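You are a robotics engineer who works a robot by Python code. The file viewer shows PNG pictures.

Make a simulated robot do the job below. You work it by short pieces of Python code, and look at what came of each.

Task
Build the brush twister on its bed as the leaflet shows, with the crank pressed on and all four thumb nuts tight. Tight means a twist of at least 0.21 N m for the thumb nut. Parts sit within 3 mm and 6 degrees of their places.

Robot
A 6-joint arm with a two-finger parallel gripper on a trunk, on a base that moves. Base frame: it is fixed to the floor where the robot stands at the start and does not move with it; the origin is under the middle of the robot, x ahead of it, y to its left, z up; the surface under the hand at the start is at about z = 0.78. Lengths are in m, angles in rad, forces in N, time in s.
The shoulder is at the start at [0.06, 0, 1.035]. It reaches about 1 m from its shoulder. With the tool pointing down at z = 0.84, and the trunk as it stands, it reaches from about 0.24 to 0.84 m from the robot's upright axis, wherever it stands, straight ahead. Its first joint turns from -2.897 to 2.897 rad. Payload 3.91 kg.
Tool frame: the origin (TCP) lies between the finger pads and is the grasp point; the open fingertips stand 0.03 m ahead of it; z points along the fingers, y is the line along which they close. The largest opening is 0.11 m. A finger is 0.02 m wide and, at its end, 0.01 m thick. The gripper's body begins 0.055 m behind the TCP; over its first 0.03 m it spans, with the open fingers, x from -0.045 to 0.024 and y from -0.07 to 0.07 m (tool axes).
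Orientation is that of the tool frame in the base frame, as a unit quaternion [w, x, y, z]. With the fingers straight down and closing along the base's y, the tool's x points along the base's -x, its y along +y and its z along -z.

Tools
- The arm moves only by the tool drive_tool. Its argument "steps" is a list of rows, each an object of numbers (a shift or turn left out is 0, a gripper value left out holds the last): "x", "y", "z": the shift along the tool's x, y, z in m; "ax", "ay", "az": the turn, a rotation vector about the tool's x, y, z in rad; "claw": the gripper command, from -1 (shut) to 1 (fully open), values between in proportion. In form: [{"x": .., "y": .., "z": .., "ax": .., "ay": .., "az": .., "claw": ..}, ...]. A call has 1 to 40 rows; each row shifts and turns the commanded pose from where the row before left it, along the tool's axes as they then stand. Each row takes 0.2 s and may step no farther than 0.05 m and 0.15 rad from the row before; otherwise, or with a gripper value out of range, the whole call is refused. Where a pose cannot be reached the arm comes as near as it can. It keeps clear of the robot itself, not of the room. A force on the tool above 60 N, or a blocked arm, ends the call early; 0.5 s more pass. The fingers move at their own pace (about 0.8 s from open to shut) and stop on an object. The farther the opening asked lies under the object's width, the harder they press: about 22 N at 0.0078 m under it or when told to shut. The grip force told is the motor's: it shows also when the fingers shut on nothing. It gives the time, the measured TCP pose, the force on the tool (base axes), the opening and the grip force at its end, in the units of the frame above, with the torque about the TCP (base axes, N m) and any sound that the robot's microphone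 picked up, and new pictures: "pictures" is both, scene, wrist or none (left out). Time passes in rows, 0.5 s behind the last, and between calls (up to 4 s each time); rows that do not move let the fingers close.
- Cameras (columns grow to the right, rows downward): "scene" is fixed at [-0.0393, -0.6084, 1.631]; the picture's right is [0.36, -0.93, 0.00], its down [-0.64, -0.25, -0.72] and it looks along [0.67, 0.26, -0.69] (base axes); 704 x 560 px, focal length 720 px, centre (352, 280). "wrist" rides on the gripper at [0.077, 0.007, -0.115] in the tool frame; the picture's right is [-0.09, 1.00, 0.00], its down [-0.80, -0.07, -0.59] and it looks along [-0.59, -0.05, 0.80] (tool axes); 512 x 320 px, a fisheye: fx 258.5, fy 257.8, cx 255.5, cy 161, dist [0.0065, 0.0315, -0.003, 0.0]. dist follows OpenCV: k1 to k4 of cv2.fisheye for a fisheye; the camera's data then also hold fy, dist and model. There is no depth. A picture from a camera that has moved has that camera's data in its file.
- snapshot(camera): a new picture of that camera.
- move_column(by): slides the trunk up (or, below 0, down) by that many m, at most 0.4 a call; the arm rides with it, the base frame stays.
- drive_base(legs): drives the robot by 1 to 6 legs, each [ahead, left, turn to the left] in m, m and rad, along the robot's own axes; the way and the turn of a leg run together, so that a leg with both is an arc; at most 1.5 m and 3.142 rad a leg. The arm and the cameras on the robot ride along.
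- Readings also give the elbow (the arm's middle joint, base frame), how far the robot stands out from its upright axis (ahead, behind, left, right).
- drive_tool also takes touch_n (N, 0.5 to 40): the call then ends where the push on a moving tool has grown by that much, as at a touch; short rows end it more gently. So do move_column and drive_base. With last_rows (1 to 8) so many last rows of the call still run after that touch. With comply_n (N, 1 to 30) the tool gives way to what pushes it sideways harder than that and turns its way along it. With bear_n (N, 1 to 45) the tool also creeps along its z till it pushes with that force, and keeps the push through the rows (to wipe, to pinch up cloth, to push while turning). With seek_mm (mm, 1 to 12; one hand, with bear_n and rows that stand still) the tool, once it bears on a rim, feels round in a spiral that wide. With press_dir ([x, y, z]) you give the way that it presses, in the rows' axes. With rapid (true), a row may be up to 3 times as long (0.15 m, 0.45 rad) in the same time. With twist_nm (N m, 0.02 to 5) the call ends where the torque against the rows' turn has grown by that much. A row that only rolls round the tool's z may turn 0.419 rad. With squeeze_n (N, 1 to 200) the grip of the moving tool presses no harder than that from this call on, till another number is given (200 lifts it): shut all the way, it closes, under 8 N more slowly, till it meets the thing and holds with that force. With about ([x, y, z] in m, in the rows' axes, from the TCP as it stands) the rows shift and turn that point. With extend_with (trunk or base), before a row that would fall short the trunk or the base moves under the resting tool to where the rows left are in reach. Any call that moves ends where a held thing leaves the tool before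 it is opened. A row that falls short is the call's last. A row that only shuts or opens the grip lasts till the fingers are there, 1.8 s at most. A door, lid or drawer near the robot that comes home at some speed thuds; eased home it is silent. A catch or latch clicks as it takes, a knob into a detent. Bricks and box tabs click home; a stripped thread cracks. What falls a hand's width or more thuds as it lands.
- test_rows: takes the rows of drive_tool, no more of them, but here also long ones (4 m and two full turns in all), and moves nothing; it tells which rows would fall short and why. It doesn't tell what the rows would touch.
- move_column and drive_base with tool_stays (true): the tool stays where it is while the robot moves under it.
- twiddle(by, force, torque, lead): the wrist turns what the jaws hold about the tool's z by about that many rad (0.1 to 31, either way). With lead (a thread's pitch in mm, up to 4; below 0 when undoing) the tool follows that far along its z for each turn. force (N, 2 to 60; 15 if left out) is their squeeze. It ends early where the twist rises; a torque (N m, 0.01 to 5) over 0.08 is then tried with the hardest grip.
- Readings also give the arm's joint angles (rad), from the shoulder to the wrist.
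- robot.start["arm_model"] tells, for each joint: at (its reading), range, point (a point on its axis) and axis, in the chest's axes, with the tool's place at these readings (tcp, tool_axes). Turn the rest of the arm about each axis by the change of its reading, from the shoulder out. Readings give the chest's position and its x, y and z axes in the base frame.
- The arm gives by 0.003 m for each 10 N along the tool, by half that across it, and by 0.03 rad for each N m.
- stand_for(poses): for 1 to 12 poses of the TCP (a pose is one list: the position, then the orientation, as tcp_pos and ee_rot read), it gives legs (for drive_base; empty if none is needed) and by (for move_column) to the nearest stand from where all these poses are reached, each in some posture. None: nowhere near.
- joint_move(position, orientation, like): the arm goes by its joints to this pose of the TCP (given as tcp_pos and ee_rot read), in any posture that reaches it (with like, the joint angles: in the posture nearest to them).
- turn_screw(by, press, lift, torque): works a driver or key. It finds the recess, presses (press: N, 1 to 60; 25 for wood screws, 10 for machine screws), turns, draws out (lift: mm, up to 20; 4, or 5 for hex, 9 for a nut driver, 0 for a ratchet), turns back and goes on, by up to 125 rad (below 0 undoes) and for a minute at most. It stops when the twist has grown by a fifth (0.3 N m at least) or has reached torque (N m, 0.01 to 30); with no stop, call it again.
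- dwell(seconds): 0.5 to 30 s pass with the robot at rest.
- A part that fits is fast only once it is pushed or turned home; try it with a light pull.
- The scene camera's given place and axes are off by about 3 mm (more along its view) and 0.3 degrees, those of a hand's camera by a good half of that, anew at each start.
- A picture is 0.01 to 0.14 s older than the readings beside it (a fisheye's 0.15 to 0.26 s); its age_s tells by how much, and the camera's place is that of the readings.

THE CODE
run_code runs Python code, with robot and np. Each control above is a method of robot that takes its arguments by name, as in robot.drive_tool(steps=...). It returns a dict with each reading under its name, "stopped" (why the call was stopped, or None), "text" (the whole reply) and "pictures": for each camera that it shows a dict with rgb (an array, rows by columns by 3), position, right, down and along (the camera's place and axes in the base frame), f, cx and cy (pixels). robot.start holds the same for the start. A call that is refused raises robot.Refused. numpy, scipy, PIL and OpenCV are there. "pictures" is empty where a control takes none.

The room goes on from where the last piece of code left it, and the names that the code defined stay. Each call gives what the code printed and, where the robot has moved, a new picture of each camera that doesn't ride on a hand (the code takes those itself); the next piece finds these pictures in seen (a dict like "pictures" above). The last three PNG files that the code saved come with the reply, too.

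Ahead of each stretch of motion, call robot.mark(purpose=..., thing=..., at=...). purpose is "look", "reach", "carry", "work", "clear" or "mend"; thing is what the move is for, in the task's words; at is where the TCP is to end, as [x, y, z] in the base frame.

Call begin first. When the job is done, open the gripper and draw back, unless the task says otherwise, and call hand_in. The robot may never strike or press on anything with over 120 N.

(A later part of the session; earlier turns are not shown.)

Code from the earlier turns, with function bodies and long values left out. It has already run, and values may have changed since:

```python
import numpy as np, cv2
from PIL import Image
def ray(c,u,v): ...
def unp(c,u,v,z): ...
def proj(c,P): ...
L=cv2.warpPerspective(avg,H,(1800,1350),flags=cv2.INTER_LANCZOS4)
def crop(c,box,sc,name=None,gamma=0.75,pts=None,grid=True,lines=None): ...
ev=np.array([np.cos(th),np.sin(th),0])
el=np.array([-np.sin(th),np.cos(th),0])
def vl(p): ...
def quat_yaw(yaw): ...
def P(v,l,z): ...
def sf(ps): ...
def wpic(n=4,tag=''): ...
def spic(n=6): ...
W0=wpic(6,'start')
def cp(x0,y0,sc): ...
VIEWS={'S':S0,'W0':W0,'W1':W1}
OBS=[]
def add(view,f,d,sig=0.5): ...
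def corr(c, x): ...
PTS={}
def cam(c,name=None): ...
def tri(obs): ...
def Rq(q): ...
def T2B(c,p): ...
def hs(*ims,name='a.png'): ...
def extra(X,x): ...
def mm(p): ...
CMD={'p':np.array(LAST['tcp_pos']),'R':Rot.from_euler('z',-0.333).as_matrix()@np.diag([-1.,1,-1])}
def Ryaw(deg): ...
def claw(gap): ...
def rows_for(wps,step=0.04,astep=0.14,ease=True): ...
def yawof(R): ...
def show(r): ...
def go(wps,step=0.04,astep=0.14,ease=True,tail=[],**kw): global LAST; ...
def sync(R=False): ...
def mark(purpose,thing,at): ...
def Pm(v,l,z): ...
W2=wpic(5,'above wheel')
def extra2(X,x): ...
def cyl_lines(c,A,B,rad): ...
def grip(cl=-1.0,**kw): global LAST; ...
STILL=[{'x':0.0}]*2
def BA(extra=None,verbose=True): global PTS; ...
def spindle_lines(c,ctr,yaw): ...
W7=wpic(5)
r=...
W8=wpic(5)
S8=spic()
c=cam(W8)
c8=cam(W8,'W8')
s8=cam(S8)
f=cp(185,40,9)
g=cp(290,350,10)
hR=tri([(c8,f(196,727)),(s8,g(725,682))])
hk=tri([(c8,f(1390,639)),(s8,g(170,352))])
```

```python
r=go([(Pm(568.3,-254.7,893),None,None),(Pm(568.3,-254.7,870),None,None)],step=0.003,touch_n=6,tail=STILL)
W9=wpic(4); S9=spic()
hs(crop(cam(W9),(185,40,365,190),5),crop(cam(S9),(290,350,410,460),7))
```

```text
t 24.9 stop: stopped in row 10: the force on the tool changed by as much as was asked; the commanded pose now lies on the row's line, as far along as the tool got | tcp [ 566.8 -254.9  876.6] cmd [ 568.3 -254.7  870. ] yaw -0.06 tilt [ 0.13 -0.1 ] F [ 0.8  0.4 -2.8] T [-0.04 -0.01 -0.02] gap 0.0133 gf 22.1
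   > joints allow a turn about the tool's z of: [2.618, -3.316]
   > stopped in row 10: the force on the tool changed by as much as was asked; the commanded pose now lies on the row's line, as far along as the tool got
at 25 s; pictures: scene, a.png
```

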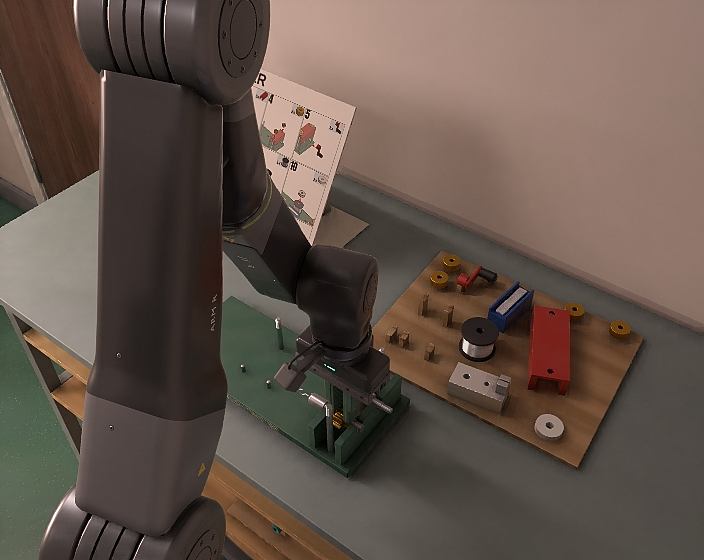

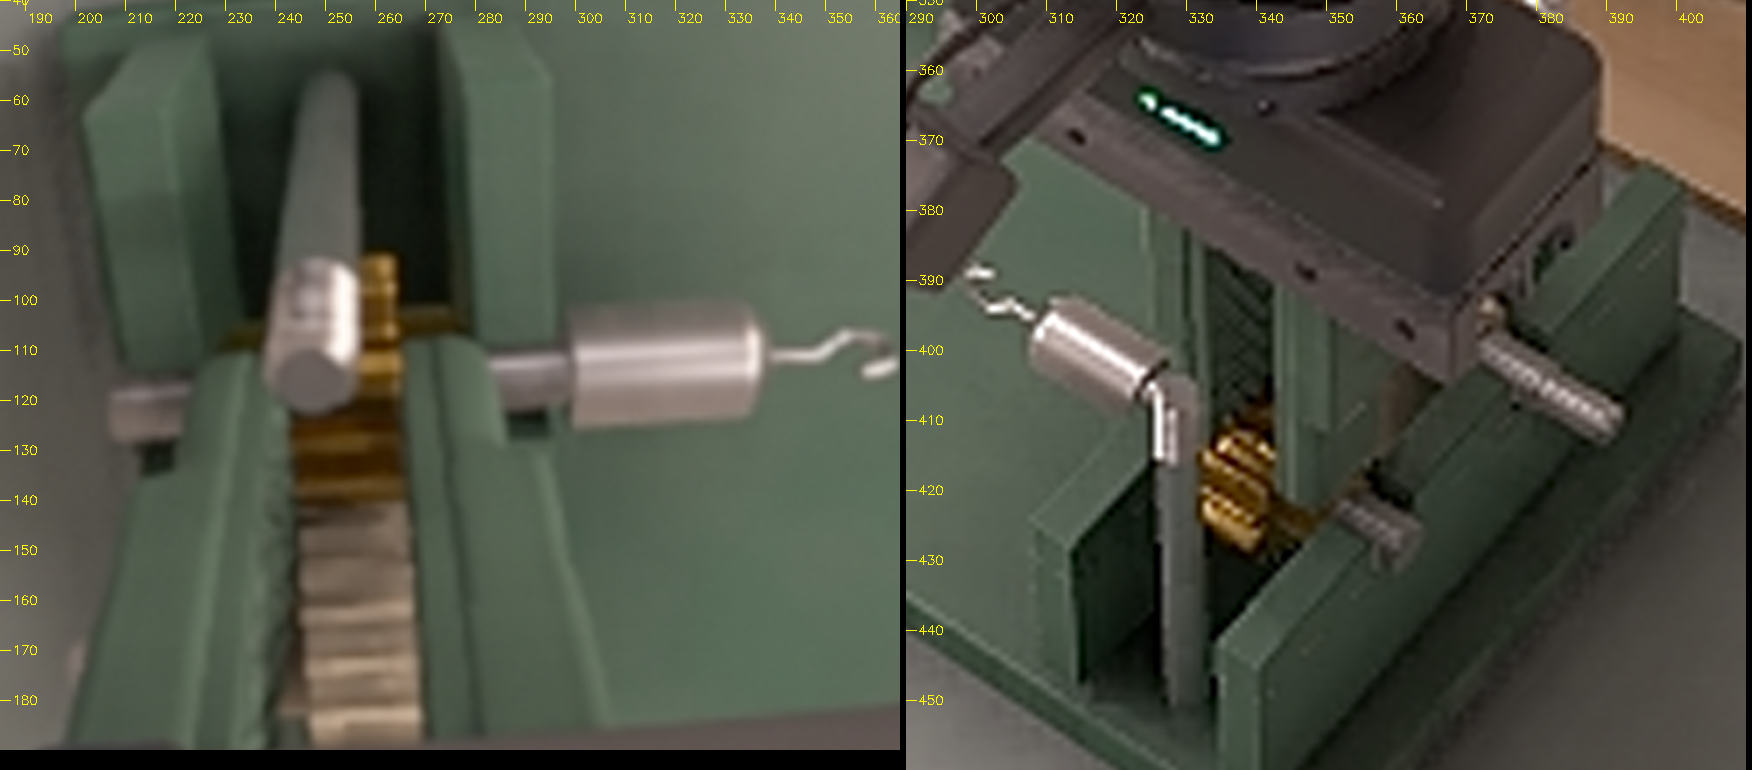

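```python
CMD['p']=Pm(567.0,-254.9,876.5); CMD['R']=Ryaw(-0.15)
mark('clear','spindle with the brass gear',Pm(567,-255,910))
r=grip(claw(0.026))
mark('reach','red cover',Pm(866.2,-417.5,826))
r=go([(Pm(567,-255,905),None,None),(Pm(580,-268,932),Ryaw(2),claw(0.05)),(Pm(680,-325,938),Ryaw(10),claw(0.078)),(Pm(815,-393,925),Ryaw(21),None),(Pm(864,-418.5,900),Ryaw(23.9),None)],step=0.048,tail=STILL)
W10=wpic(5); S10=spic(); c=cam(W10)
crop(c,(0,0,512,200),3,'a.png')
crop(c,(180,0,330,195),7,'b.png',pts=[PTS[k] for k in ('covN','covF','covNL','covNR')])
crop(cam(S10),(285,335,420,480),9,'c.png')
```

```text
t 25.4 stop: None | tcp [ 567.4 -255.7  874.8] cmd [ 567.  -254.9  876.5] yaw -0.06 tilt [ 0.01 -0.11] F [-0.1 -0.4  1.5] T [0.02 0.01 0.  ] gap 0.0253 gf 0.0
   > mean force: [-0.32, -0.13, 0.23]
   > joints allow a turn about the tool's z of: [2.618, -3.316]
t 28.9 stop: None | tcp [ 862.9 -418.2  898.5] cmd [ 864.  -418.5  900. ] yaw 23.83 tilt [0.11 0.04] F [ 0.1 -0.9  0. ] T [0.03 0.01 0.  ] gap 0.0782 gf 0.0
   > mean force: [0.01, -0.04, 0.1]
   > joints allow a turn about the tool's z of: [3.491, -2.443]
at 29 s; pictures: scene, a.png, b.png, c.png
```

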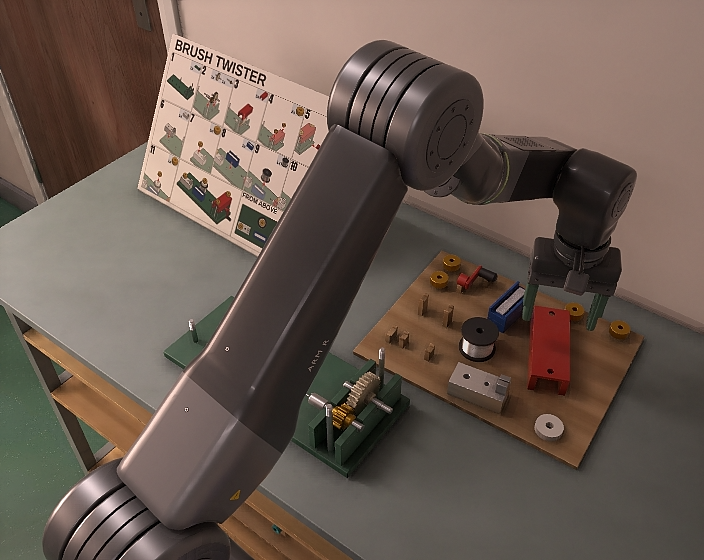

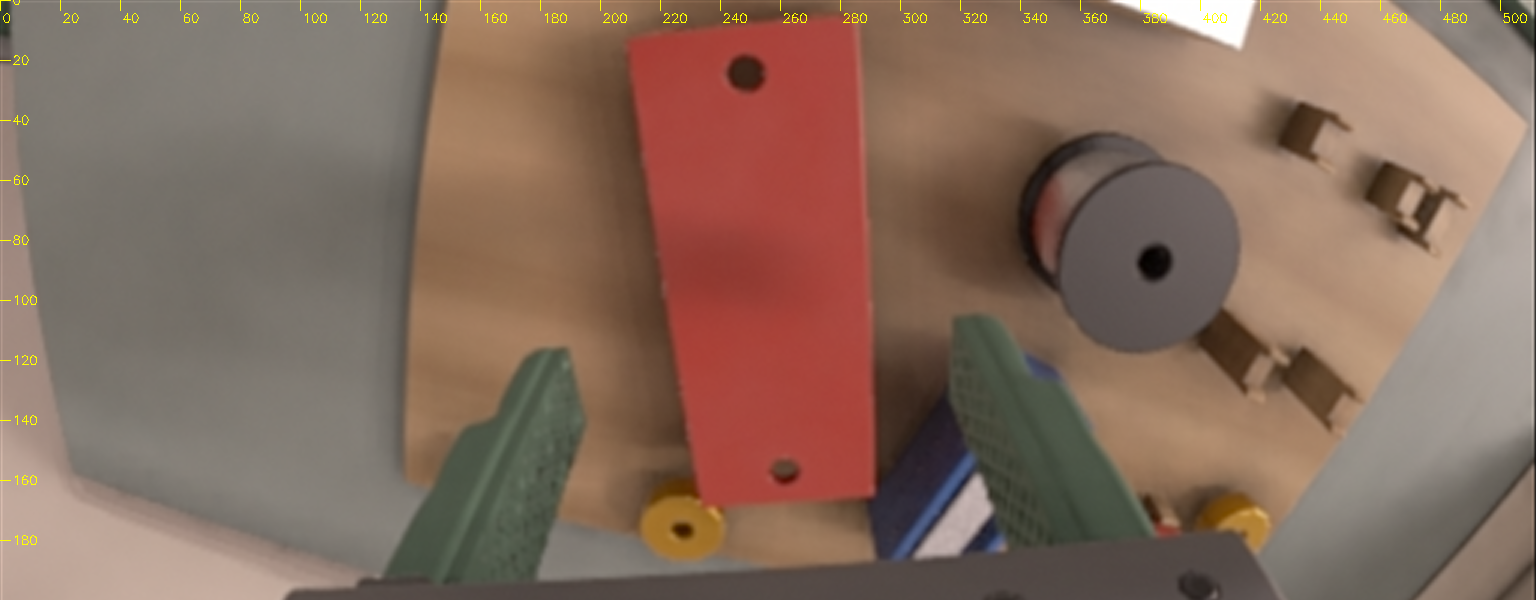

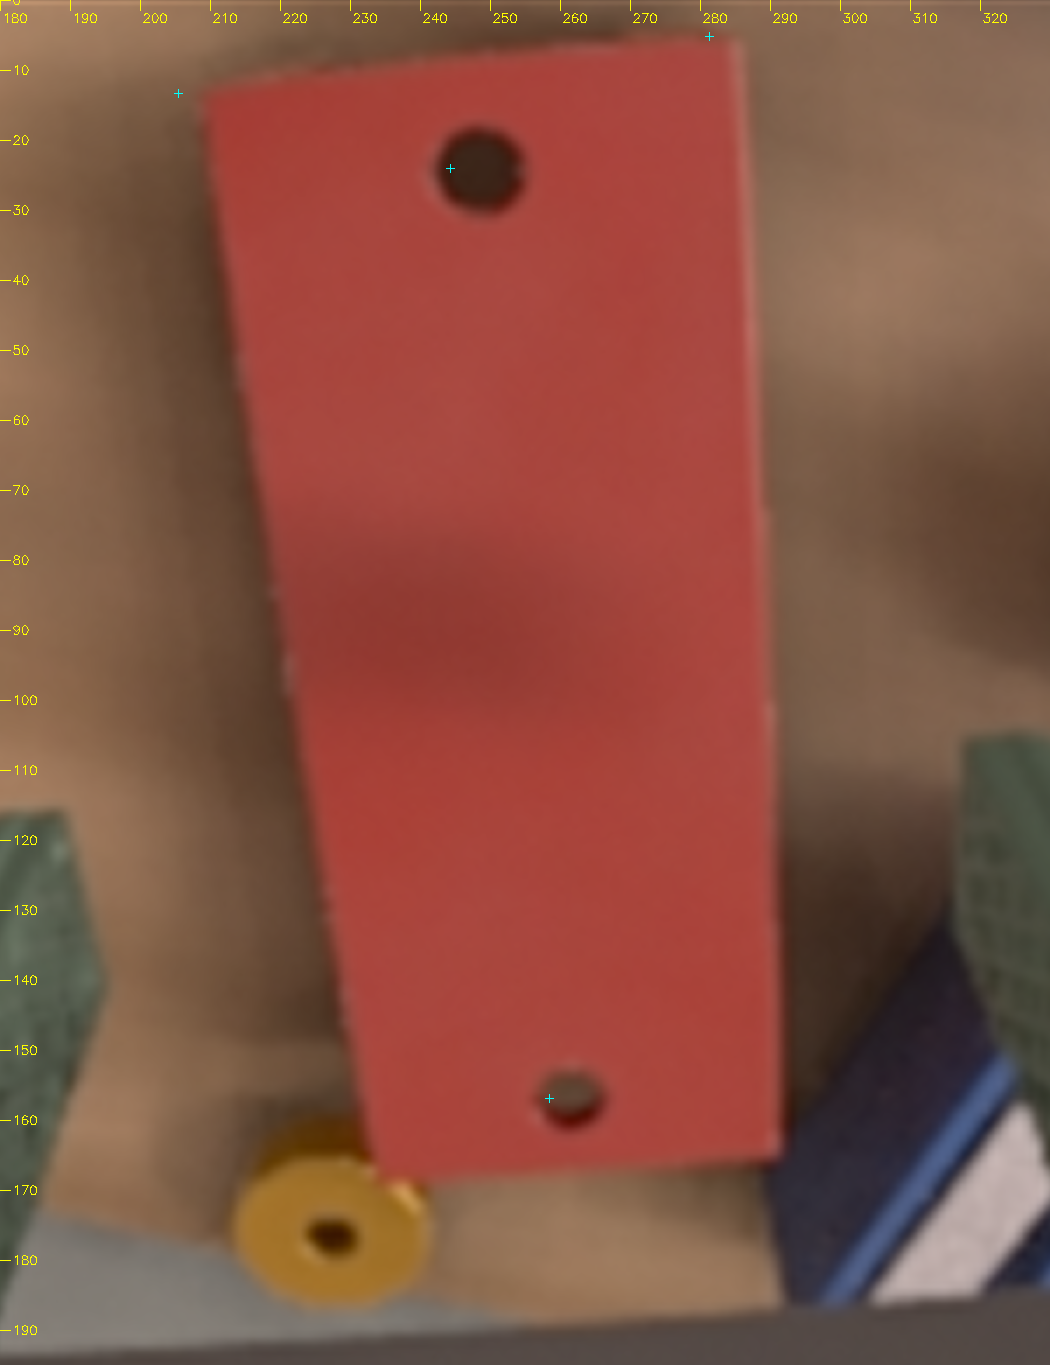

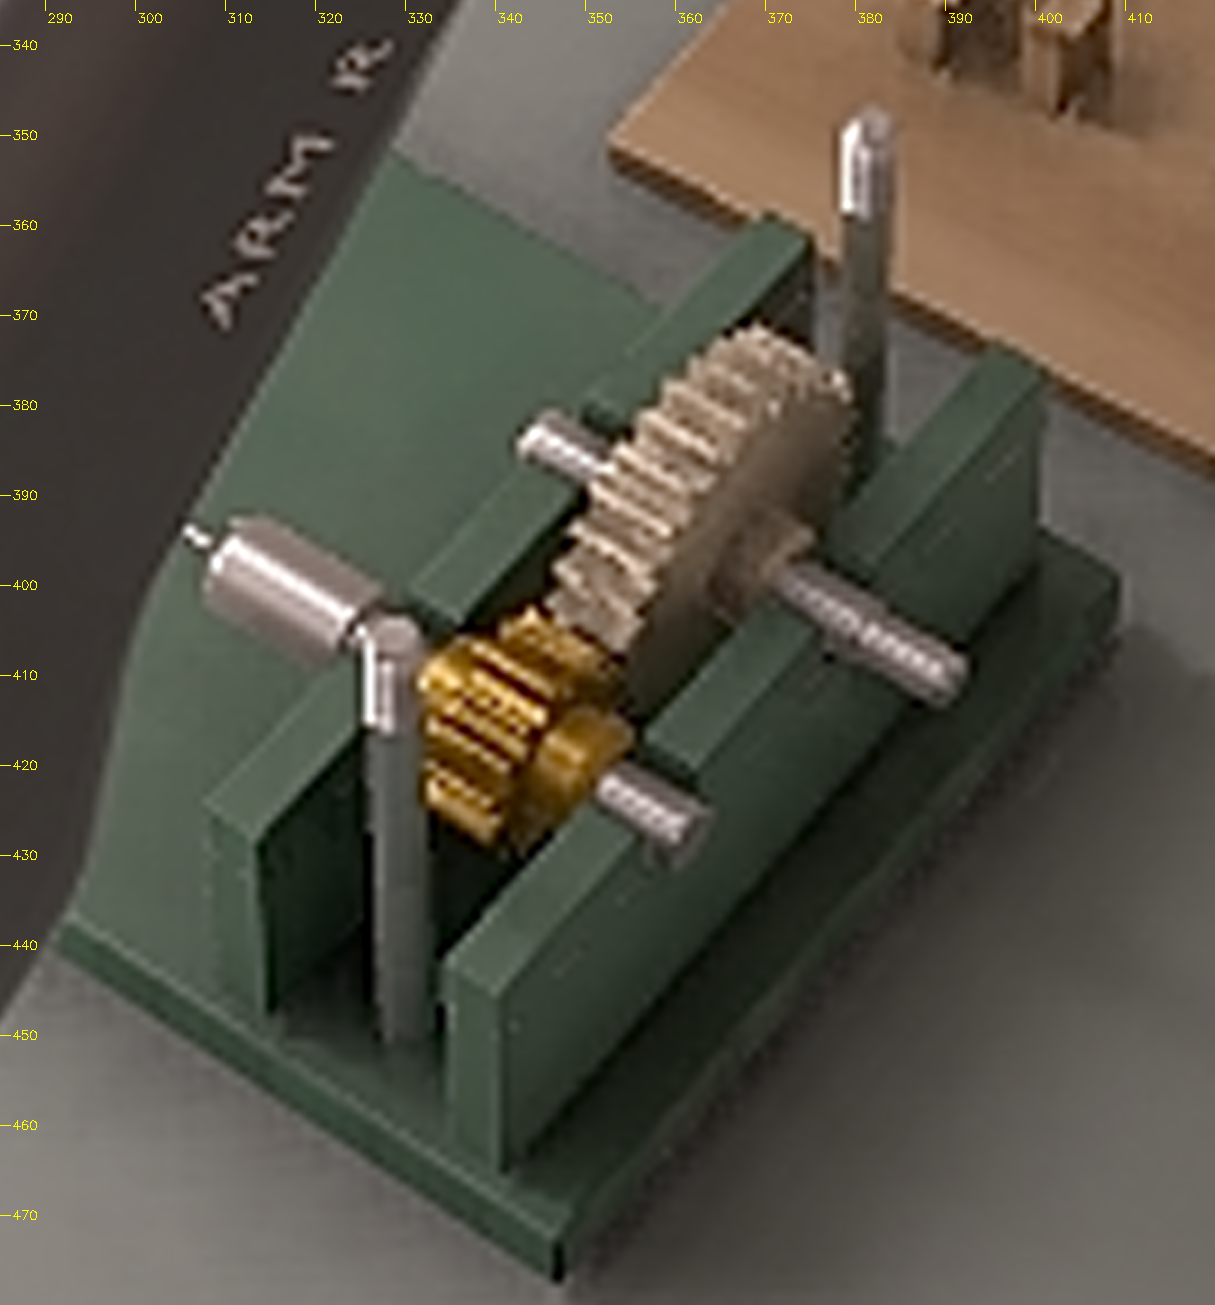

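```python
VIEWS['W10']=W10
add('W10',cp(180,0,7),dict(covN=(480,170),covF=(571,1099),covNR=(201,92),covNL=(745,35),covFR=(377,1185),covFL=(782,1156),nut3=(332,1234)),0.4)
add('W10',cp(0,0,3),dict(spool=(1154,261),tBL=(1242,49),trayFL=(1527,122)),0.7)
add('S',cp(440,275,7),dict(covFL=(657,213)))
def extra3(X,x):
    e=extra2(X,x)
    v=np.array([X[k][2] for k in ('covF','covFL','covFR') if k in X]); e.extend((v-v.mean())/1e-4)
    return e
BA(extra3); print(extra.g,extra.r.round(1))
```

```text
S [-1.3   2.44  4.34 -1.07  1.88  1.92] +- [1.4 1.5 0.9 1.6 1.4 0.8]
W [ 1.82 -0.28  1.64 -2.09  1.27  2.06] +- [0.3 0.3 0.7 1.8 1.3 1.1]
rms 0.27200725599200387
bad [('W7', 'trayFL', array([ 0.3, -1.2]))]
{'W0': [0.5, 0.3, 0.4, 0.1, 0.8, -0.2], 'W1': [-0.7, 0.9, 1.6, -0.5, -0.5, 0.5], 'W2': [1.1, -0.5, 1.3, -0.1, 1.2, -0.8], 'W4': [-0.0, -0.3, -0.2, 0.2, -0.1, 0.1], 'W5': [0.1, -0.0, -0.6, 0.2, 0.3, -0.3], 'W7': [0.4, -0.6, -0.2, 0.3, 0.2, -0.1], 'W8': [-0.3, 0.3, 0.8, -0.4, -0.5, 0.3], 'W10': [-1.4, -0.1, 0.0, 0.1, -0.5, 0.0]}
washer [745.0, -474.9, 796.6]; tbig [737.3, -346.9, 817.2]; tsm [742.5, -376.4, 817.2]; tBL [753.4, -323.7, 817.2]; tFL [714.5, -330.2, 817.2]; tFR [727.9, -408.3, 817.2]; spool [816.9, -323.0, 827.3]; covN [812.1, -440.1, 821.8]; covF [918.2, -393.1, 821.8]; nut3 [961.9, -414.6, 808.0]; R0R [525.9, -280.9, 841.2]; R1L [560.6, -271.3, 841.2]; R1R [560.4, -281.3, 841.2]; R2L [573.0, -271.2, 841.2]; R2R [572.9, -281.3, 841.2]; R3L [605.8, -271.8, 841.2]; R3R [605.6, -282.1, 841.2]; R4L [617.6, -271.8, 841.2]; R4R [617.4, -281.8, 841.2]; R5L [666.1, -272.4, 841.2]; R5R [665.7, -281.9, 841.2]; L0R [526.8, -237.0, 841.2]; L2R [574.0, -237.4, 841.2]; L3L [605.4, -228.3, 841.2]; L3R [605.7, -237.7, 841.2]; L4L [618.0, -228.6, 841.2]; L4R [618.1, -238.1, 841.2]; L5L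 [666.3, -228.7, 841.2]; L5R [666.3, -238.1, 841.2]; trayFL [701.0, -172.6, 785.5]; bedFR [522.7, -293.4, 793.0]; bedBR [670.9, -295.8, 793.1]; sF [538.8, -254.2, 890.6]; sB [654.2, -254.7, 890.6]; bedFL [524.8, 54.6, 793.0]; bedBL [674.4, 53.9, 793.1]; sL [569.3, 30.1, 839.3]; sS [635.4, -85.7, 858.9]; p1 [569.1, 0.7, 806.3]; p2 [568.7, -68.9, 805.9]; p3 [568.4, -119.2, 806.3]; tBR [767.2, -401.6, 817.2]; covNR [812.4, -469.2, 821.8]; covNL [790.2, -420.0, 821.8]; trayFR [713.9, -532.0, 785.5]; wNL [873.7, -318.9, 820.8]; wNR [872.5, -332.8, 820.8]; wFL [942.7, -326.6, 820.8]; wFR [941.0, -341.1, 820.8]; nut2 [899.6, -204.2, 808.0]; nut1 [946.8, -199.9, 808.0]; trayBL [980.8, -161.7, 785.5]; whR [832.6, -283.6, 825.0]; whL [830.4, -206.2, 825.0]; spR [759.9, -282.3, 809.9]; covFR [940.0, -413.0, 821.8]; L1R [560.7, -237.4, 841.2]; L1L [560.6, -227.7, 841.2]; covFL [918.0, -363.4, 821.8]
0.8521832120841824 [ 0.2  0.   0.2  0.5  0.6 -0.   0.1  0.4 -0.  -0.1 -0.5  0.1  0.7 -0.1
 -0.2  0.2 -0.5  0.7 -0.4  0.2  1.3  0.6  1.3  1.   0.5  0.1  0.4]
at 29 s; pictures: none, as the robot has not moved
```

```python
c=cam(W10); f=cp(180,0,7)
hN=unp(c,*f(480,170),0.8218); hF=unp(c,*f(571,1099),0.8218); cs=[unp(c,*f(*q),0.8218) for q in [(201,92),(745,35),(782,1156),(377,1185)]]
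mid=(hN+hF)/2; yw=np.degrees(np.arctan2((hF-hN)@el,(hF-hN)@ev)); print(mm(hN),mm(hF),np.linalg.norm(hF-hN),mm(mid),yw,mm(np.mean(cs,0)),[round(np.linalg.norm(cs[i]-cs[i-1])*1e3,1) for i in range(4)])
CMD['p']=Pm(863.3,-418.3,898.8)
g_=mid.copy(); g_[2]=0.828
r=go([(g_+[0,0,0.04],Ryaw(yw),claw(0.072)),(g_,None,None)],step=0.03)
r=grip()
W11=wpic(5); c=cam(W11); crop(c,(0,0,512,200),3,'a.png')
```

```text
[ 811.8 -438.5  821.8] [ 917.9 -391.5  821.8] 0.11603656775753632 [ 864.9 -415.   821.8] 23.87404743048121 [ 864.8 -414.8  821.8] [np.float64(139.4), np.float64(54.3), np.float64(140.0), np.float64(54.4)]
t 30.3 stop: None | tcp [ 865.4 -413.6  826.5] cmd [ 864.9 -415.   828. ] yaw 23.83 tilt [ 0.11 -0.32] F [-0.5 -0.2  0.3] T [-0.03  0.01  0.02] gap 0.0725 gf 0.0
   > joints allow a turn about the tool's z of: [3.491, -2.443]
t 31.5 stop: None | tcp [ 864.5 -415.3  828.9] cmd [ 864.9 -415.   828. ] yaw 23.83 tilt [ 0.01 -0.36] F [ 0.4 -0.9 -0.2] T [-0.05 -0.04  0.02] gap 0.0538 gf 21.6
   > mean force: [0.36, -0.16, 0.18]
   > joints allow a turn about the tool's z of: [3.491, -2.443]
at 32 s; pictures: scene, a.png
```

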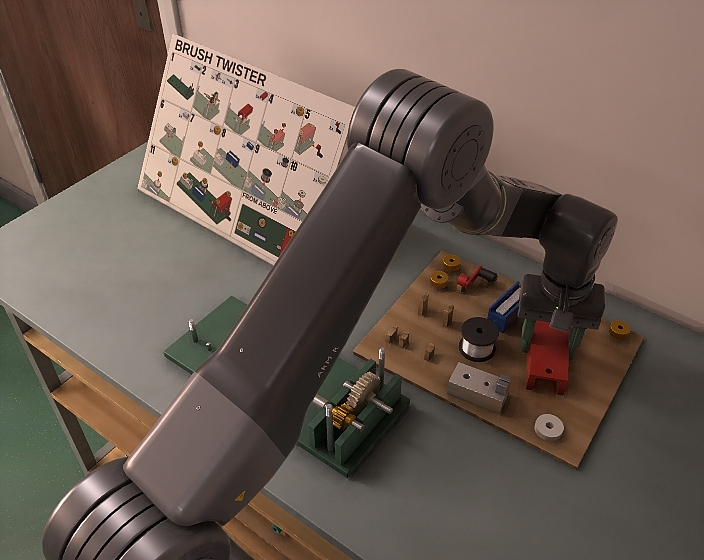

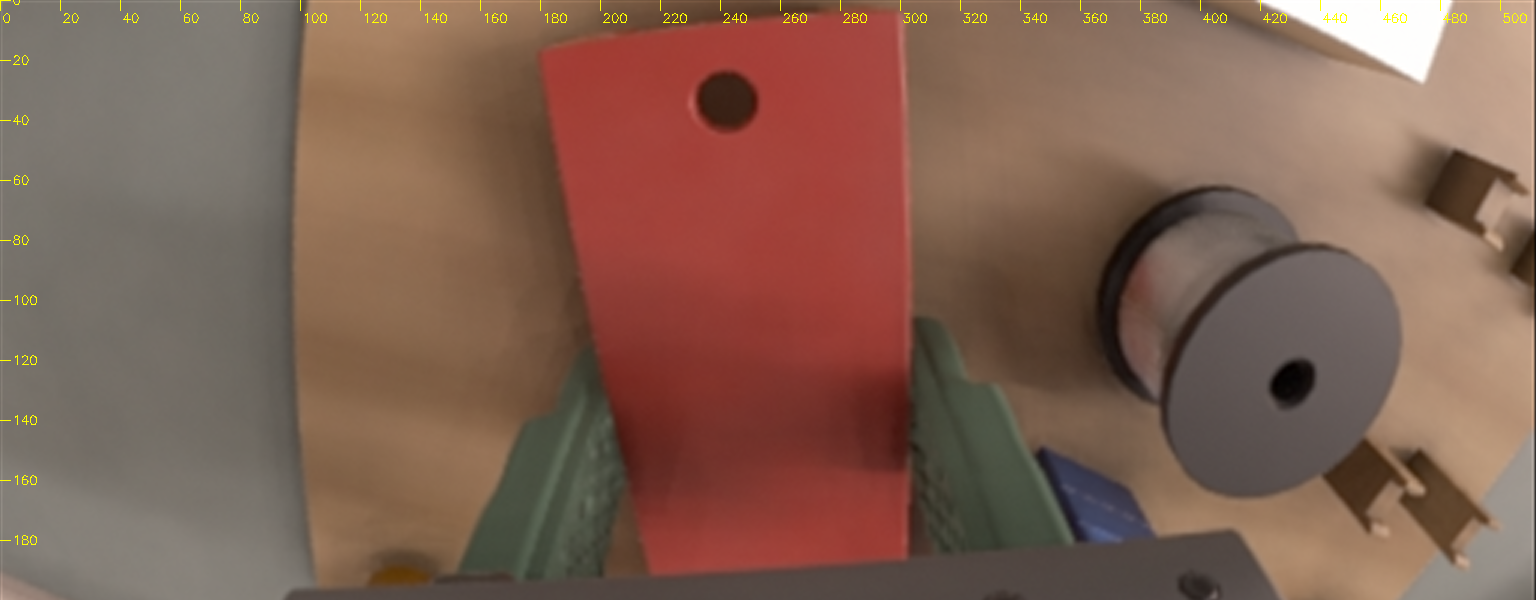

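```python
def inhand(c,p): return (np.asarray(p)-c['tcp'])@Rq(c['q'])
hN=unp(c,241.8,33.8,c['tcp'][2]-0.0065); hh=inhand(c,hN); print('near hole in tool axes',hh*1e3)
off=hh[0]-0.058
mark('carry','red cover',Pm(596.5,-254.5,884))
tv=596.5+off*1e3
r=go([(g_+[0,0,0.02],None,None),(Pm(850,-407,890),None,None),(Pm(810,-385,930),Ryaw(19),None),(Pm(740,-342,950),Ryaw(11),None),(Pm(640,-278,952),Ryaw(2),None),(Pm(tv+6,-257,945),Ryaw(-0.3),None),(Pm(tv,-254.6,928),None,None),(Pm(tv,-254.6,908),None,None)],step=0.046,tail=STILL)
W12=wpic(5); S12=spic(); c=cam(W12)
crop(c,(0,0,512,200),3,'a.png')
crop(c,(205,0,285,70),14,'b.png',pts=[PTS['sF']])
crop(cam(S12),(285,320,430,480),8,'c.png',pts=[PTS['sF'],PTS['sB']])
```

```text
near hole in tool axes [58.36828532 -0.51856531  6.64651526]
t 35.2 stop: None | tcp [ 598.2 -253.4  907. ] cmd [ 596.9 -254.6  908. ] yaw -0.29 tilt [ 0.03 -0.23] F [ 0.1 -0.2 -3.8] T [ 0.01 -0.02  0.  ] gap 0.0538 gf 21.9
   > mean force: [0.0, -0.21, -3.14]
   > joints allow a turn about the tool's z of: [2.618, -3.142]
at 35 s; pictures: scene, a.png, b.png, c.png
```

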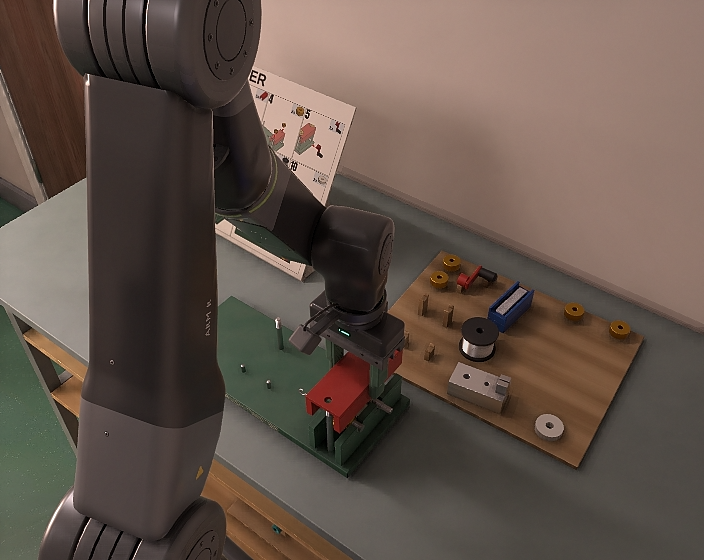

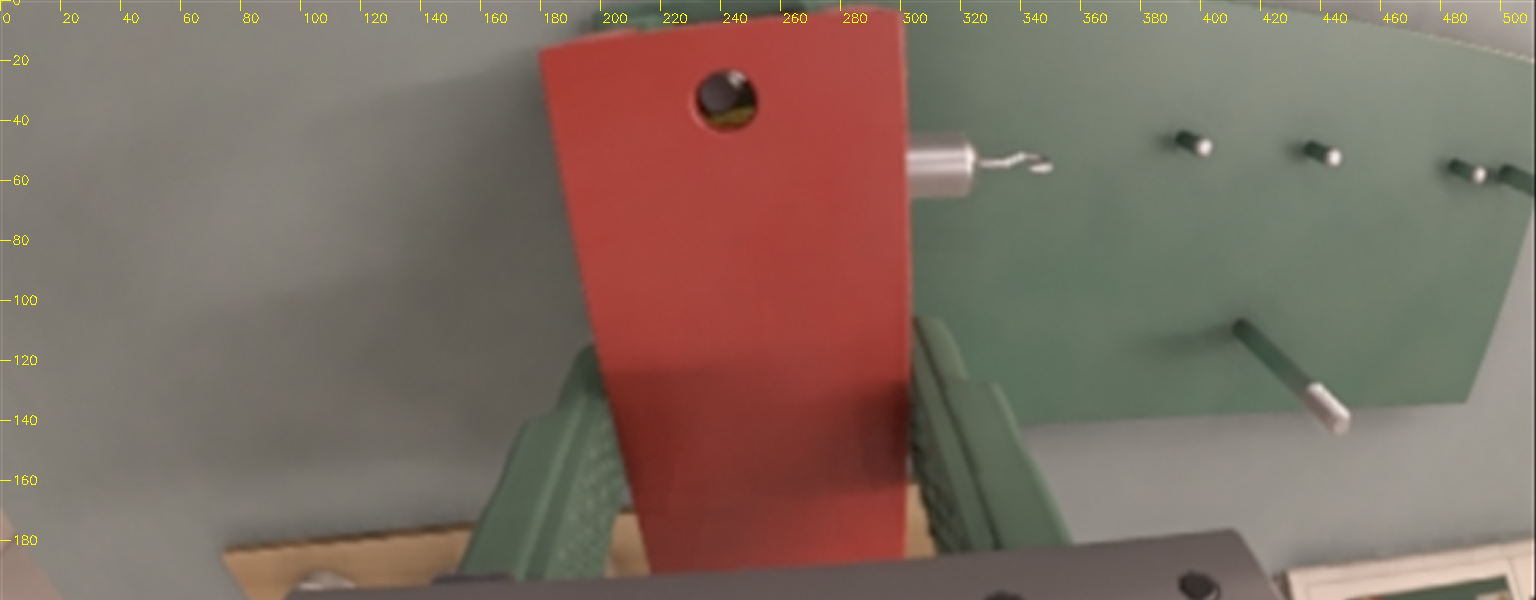

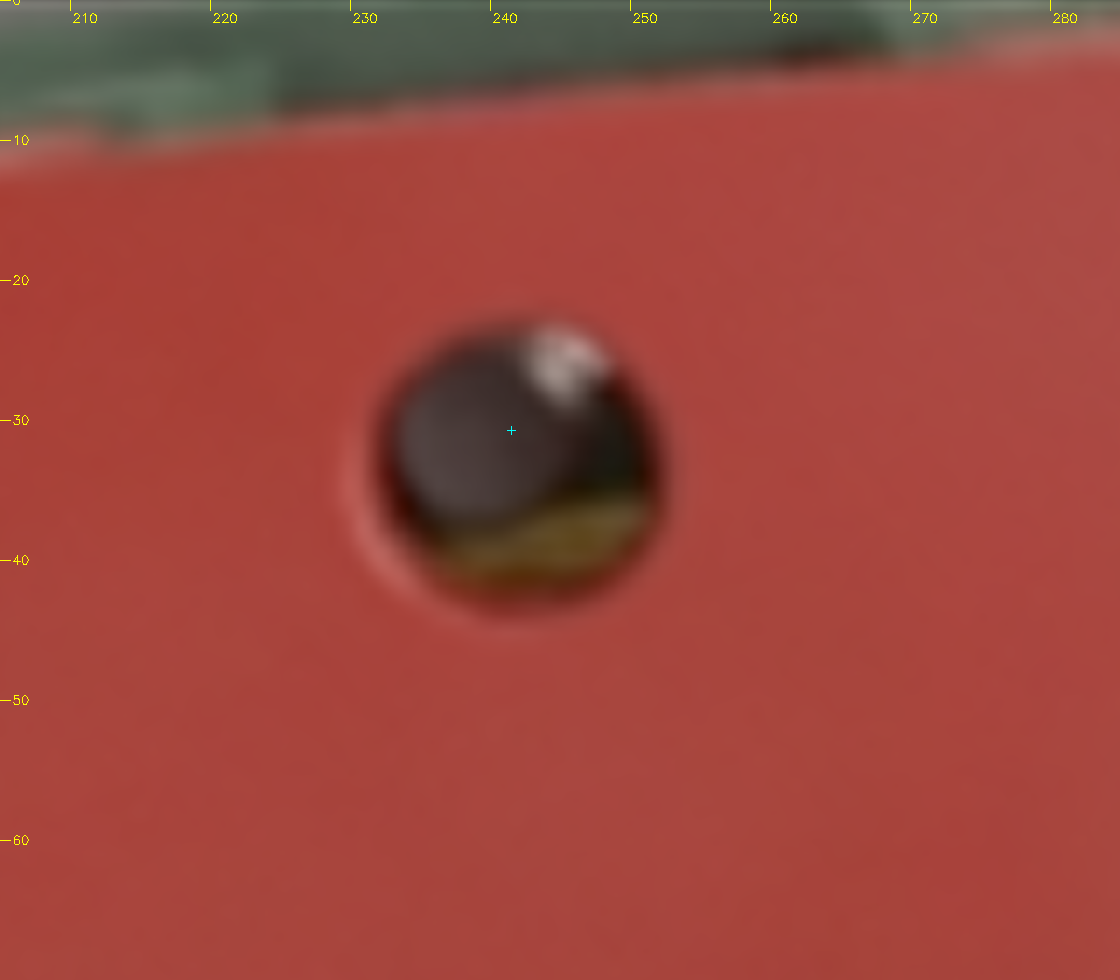

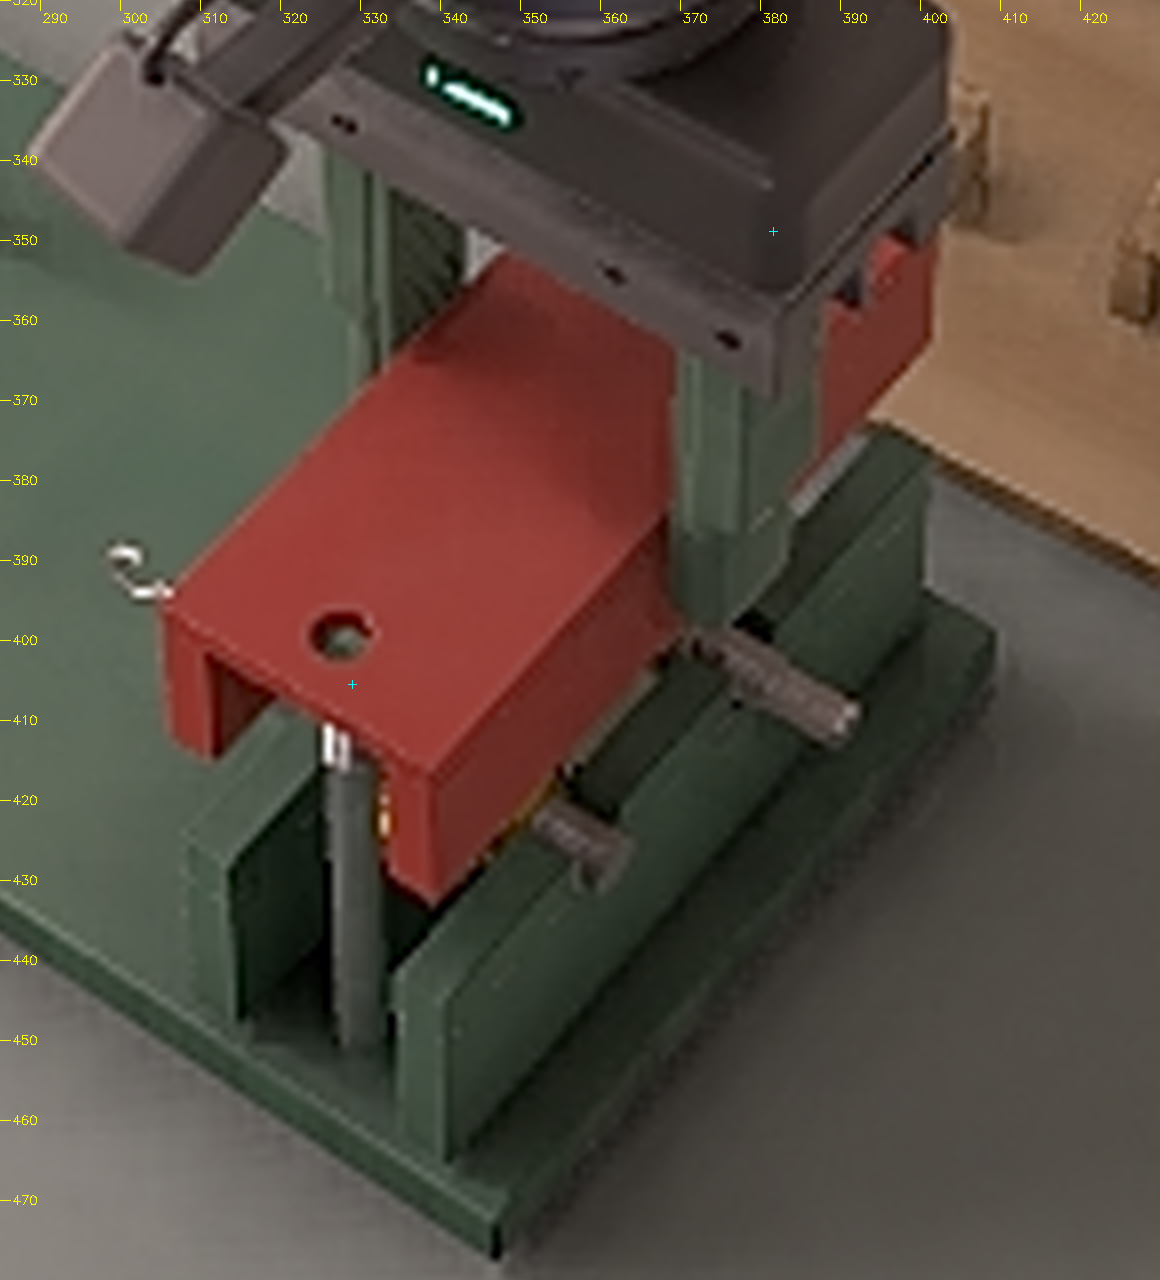

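```python
st=unp(c,239.6,31.0,0.8906); ho=unp(c,241.8,33.7,c['tcp'][2]-0.0066); d=st-ho; d[2]=0; print(mm(st),mm(ho),mm(d))
p=CMD['p']+d*0.9
r=go([(p+[0,0,-0.004],None,None),(p+[0,0,-0.029],None,None)],step=0.004,touch_n=7,tail=STILL)
W13=wpic(4); S13=spic()
hs(crop(cam(W13),(160,0,360,200),4),crop(cam(S13),(285,320,430,480),6))
```

```text
[ 538.9 -255.2  890.6] [ 539.  -253.6  900.4] [-0.1 -1.6  0. ]
t 37.6 stop: stopped in row 9: the force on the tool changed by as much as was asked; the commanded pose now lies on the row's line, as far along as the tool got | tcp [ 598.8 -257.2  884.6] cmd [ 596.8 -256.   879. ] yaw -0.40 tilt [ 0.03 -0.23] F [-0.3  0.7 -2.6] T [ 0.01 -0.02  0.  ] gap 0.0538 gf 21.9
   > joints allow a turn about the tool's z of: [2.618, -3.142]
   > stopped in row 9: the force on the tool changed by as much as was asked; the commanded pose now lies on the row's line, as far along as the tool got
at 38 s; pictures: scene, a.png
```

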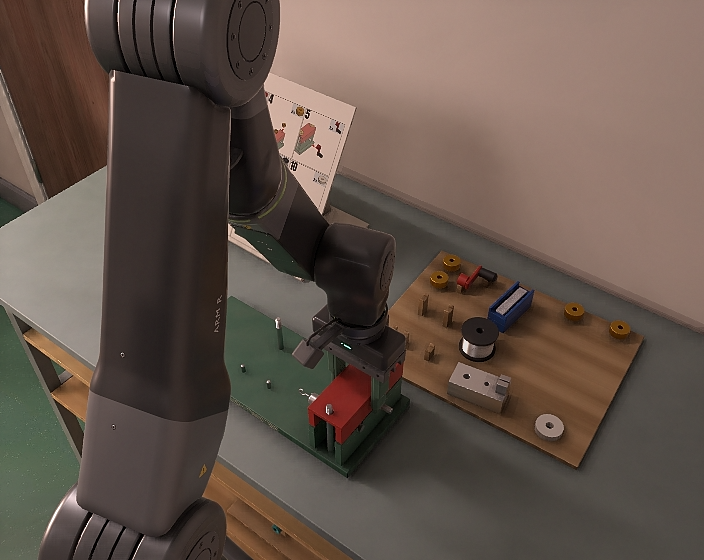

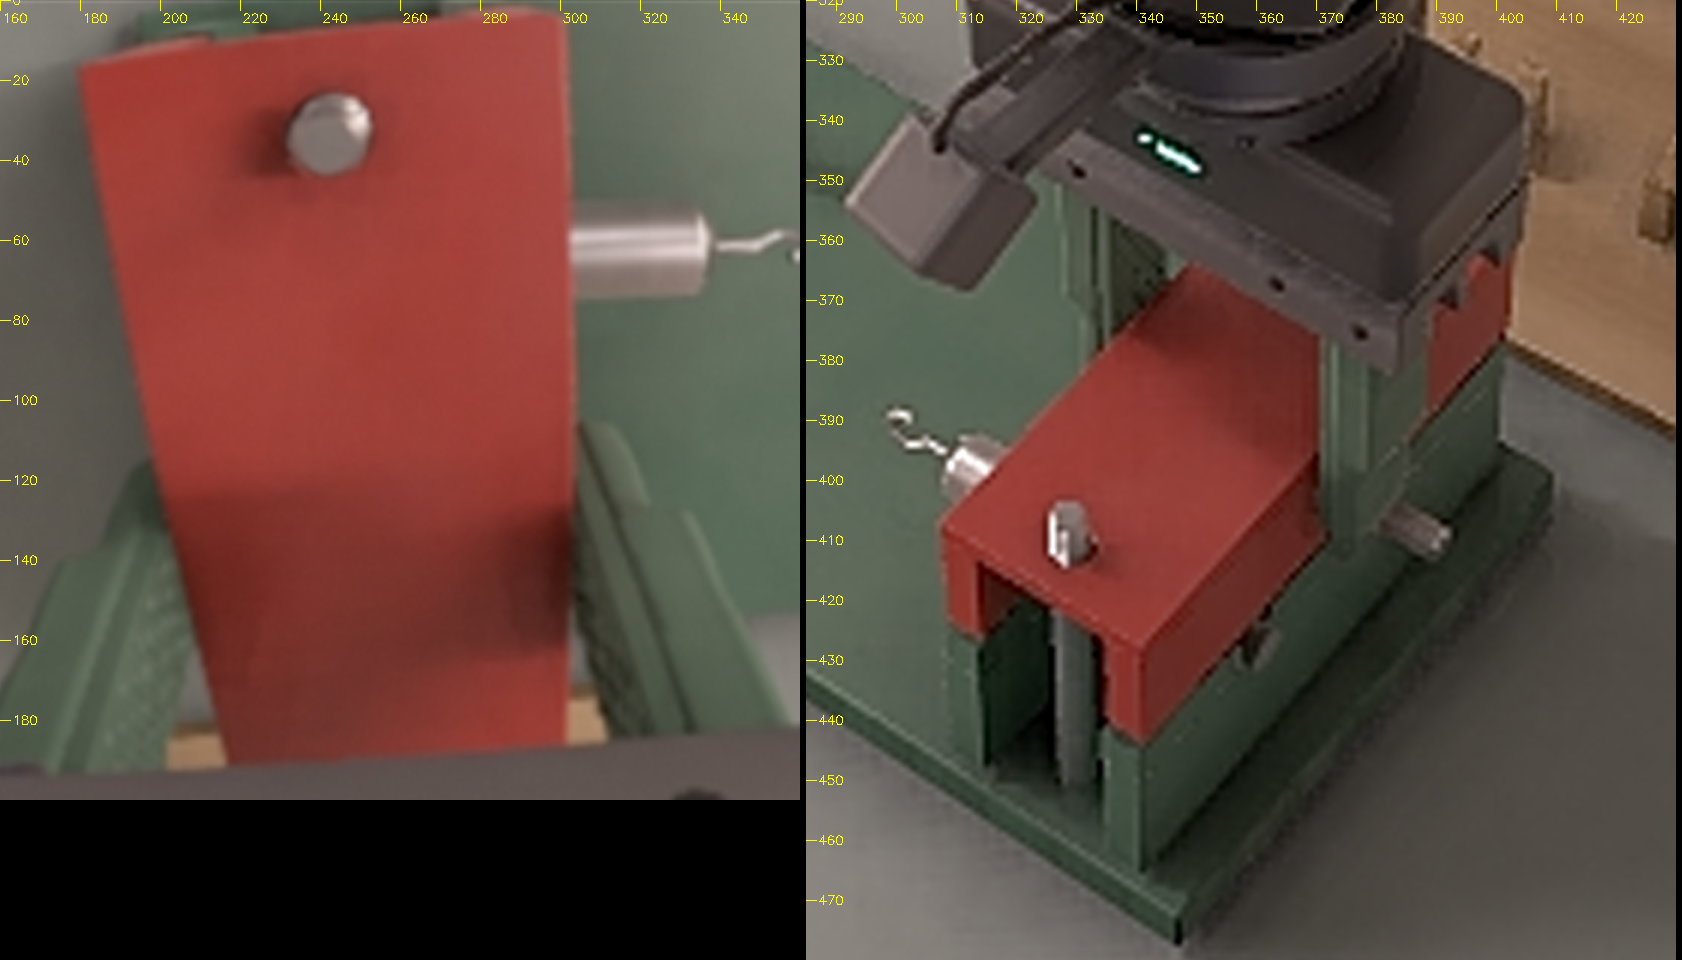

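```python
for k in ('nut1','nut2','nut3'):
    print(k,mm(tri([(cam(VIEWS[o[0]],o[0]),o[2]) for o in OBS if o[1]==k])))
hs(crop(S13,(556,292,640,348),12,gamma=0.55),crop(S13,(420,245,470,295),13,gamma=0.55))
hs(crop(W2,(265,115,312,190),12,gamma=0.7),crop(W10,(200,145,255,195),12,gamma=0.7),crop(W0,(28,215,72,245),10,gamma=0.7),name='b.png')
Image.fromarray(L[130:930,1050:1780]).resize((1095,1200),Image.LANCZOS).save('c.png')
```

```text
nut1 [ 947.  -199.8  807.8]
nut2 [ 899.6 -204.2  808. ]
nut3 [ 961.7 -414.8  808.3]
at 38 s; pictures: a.png, b.png, c.png
```

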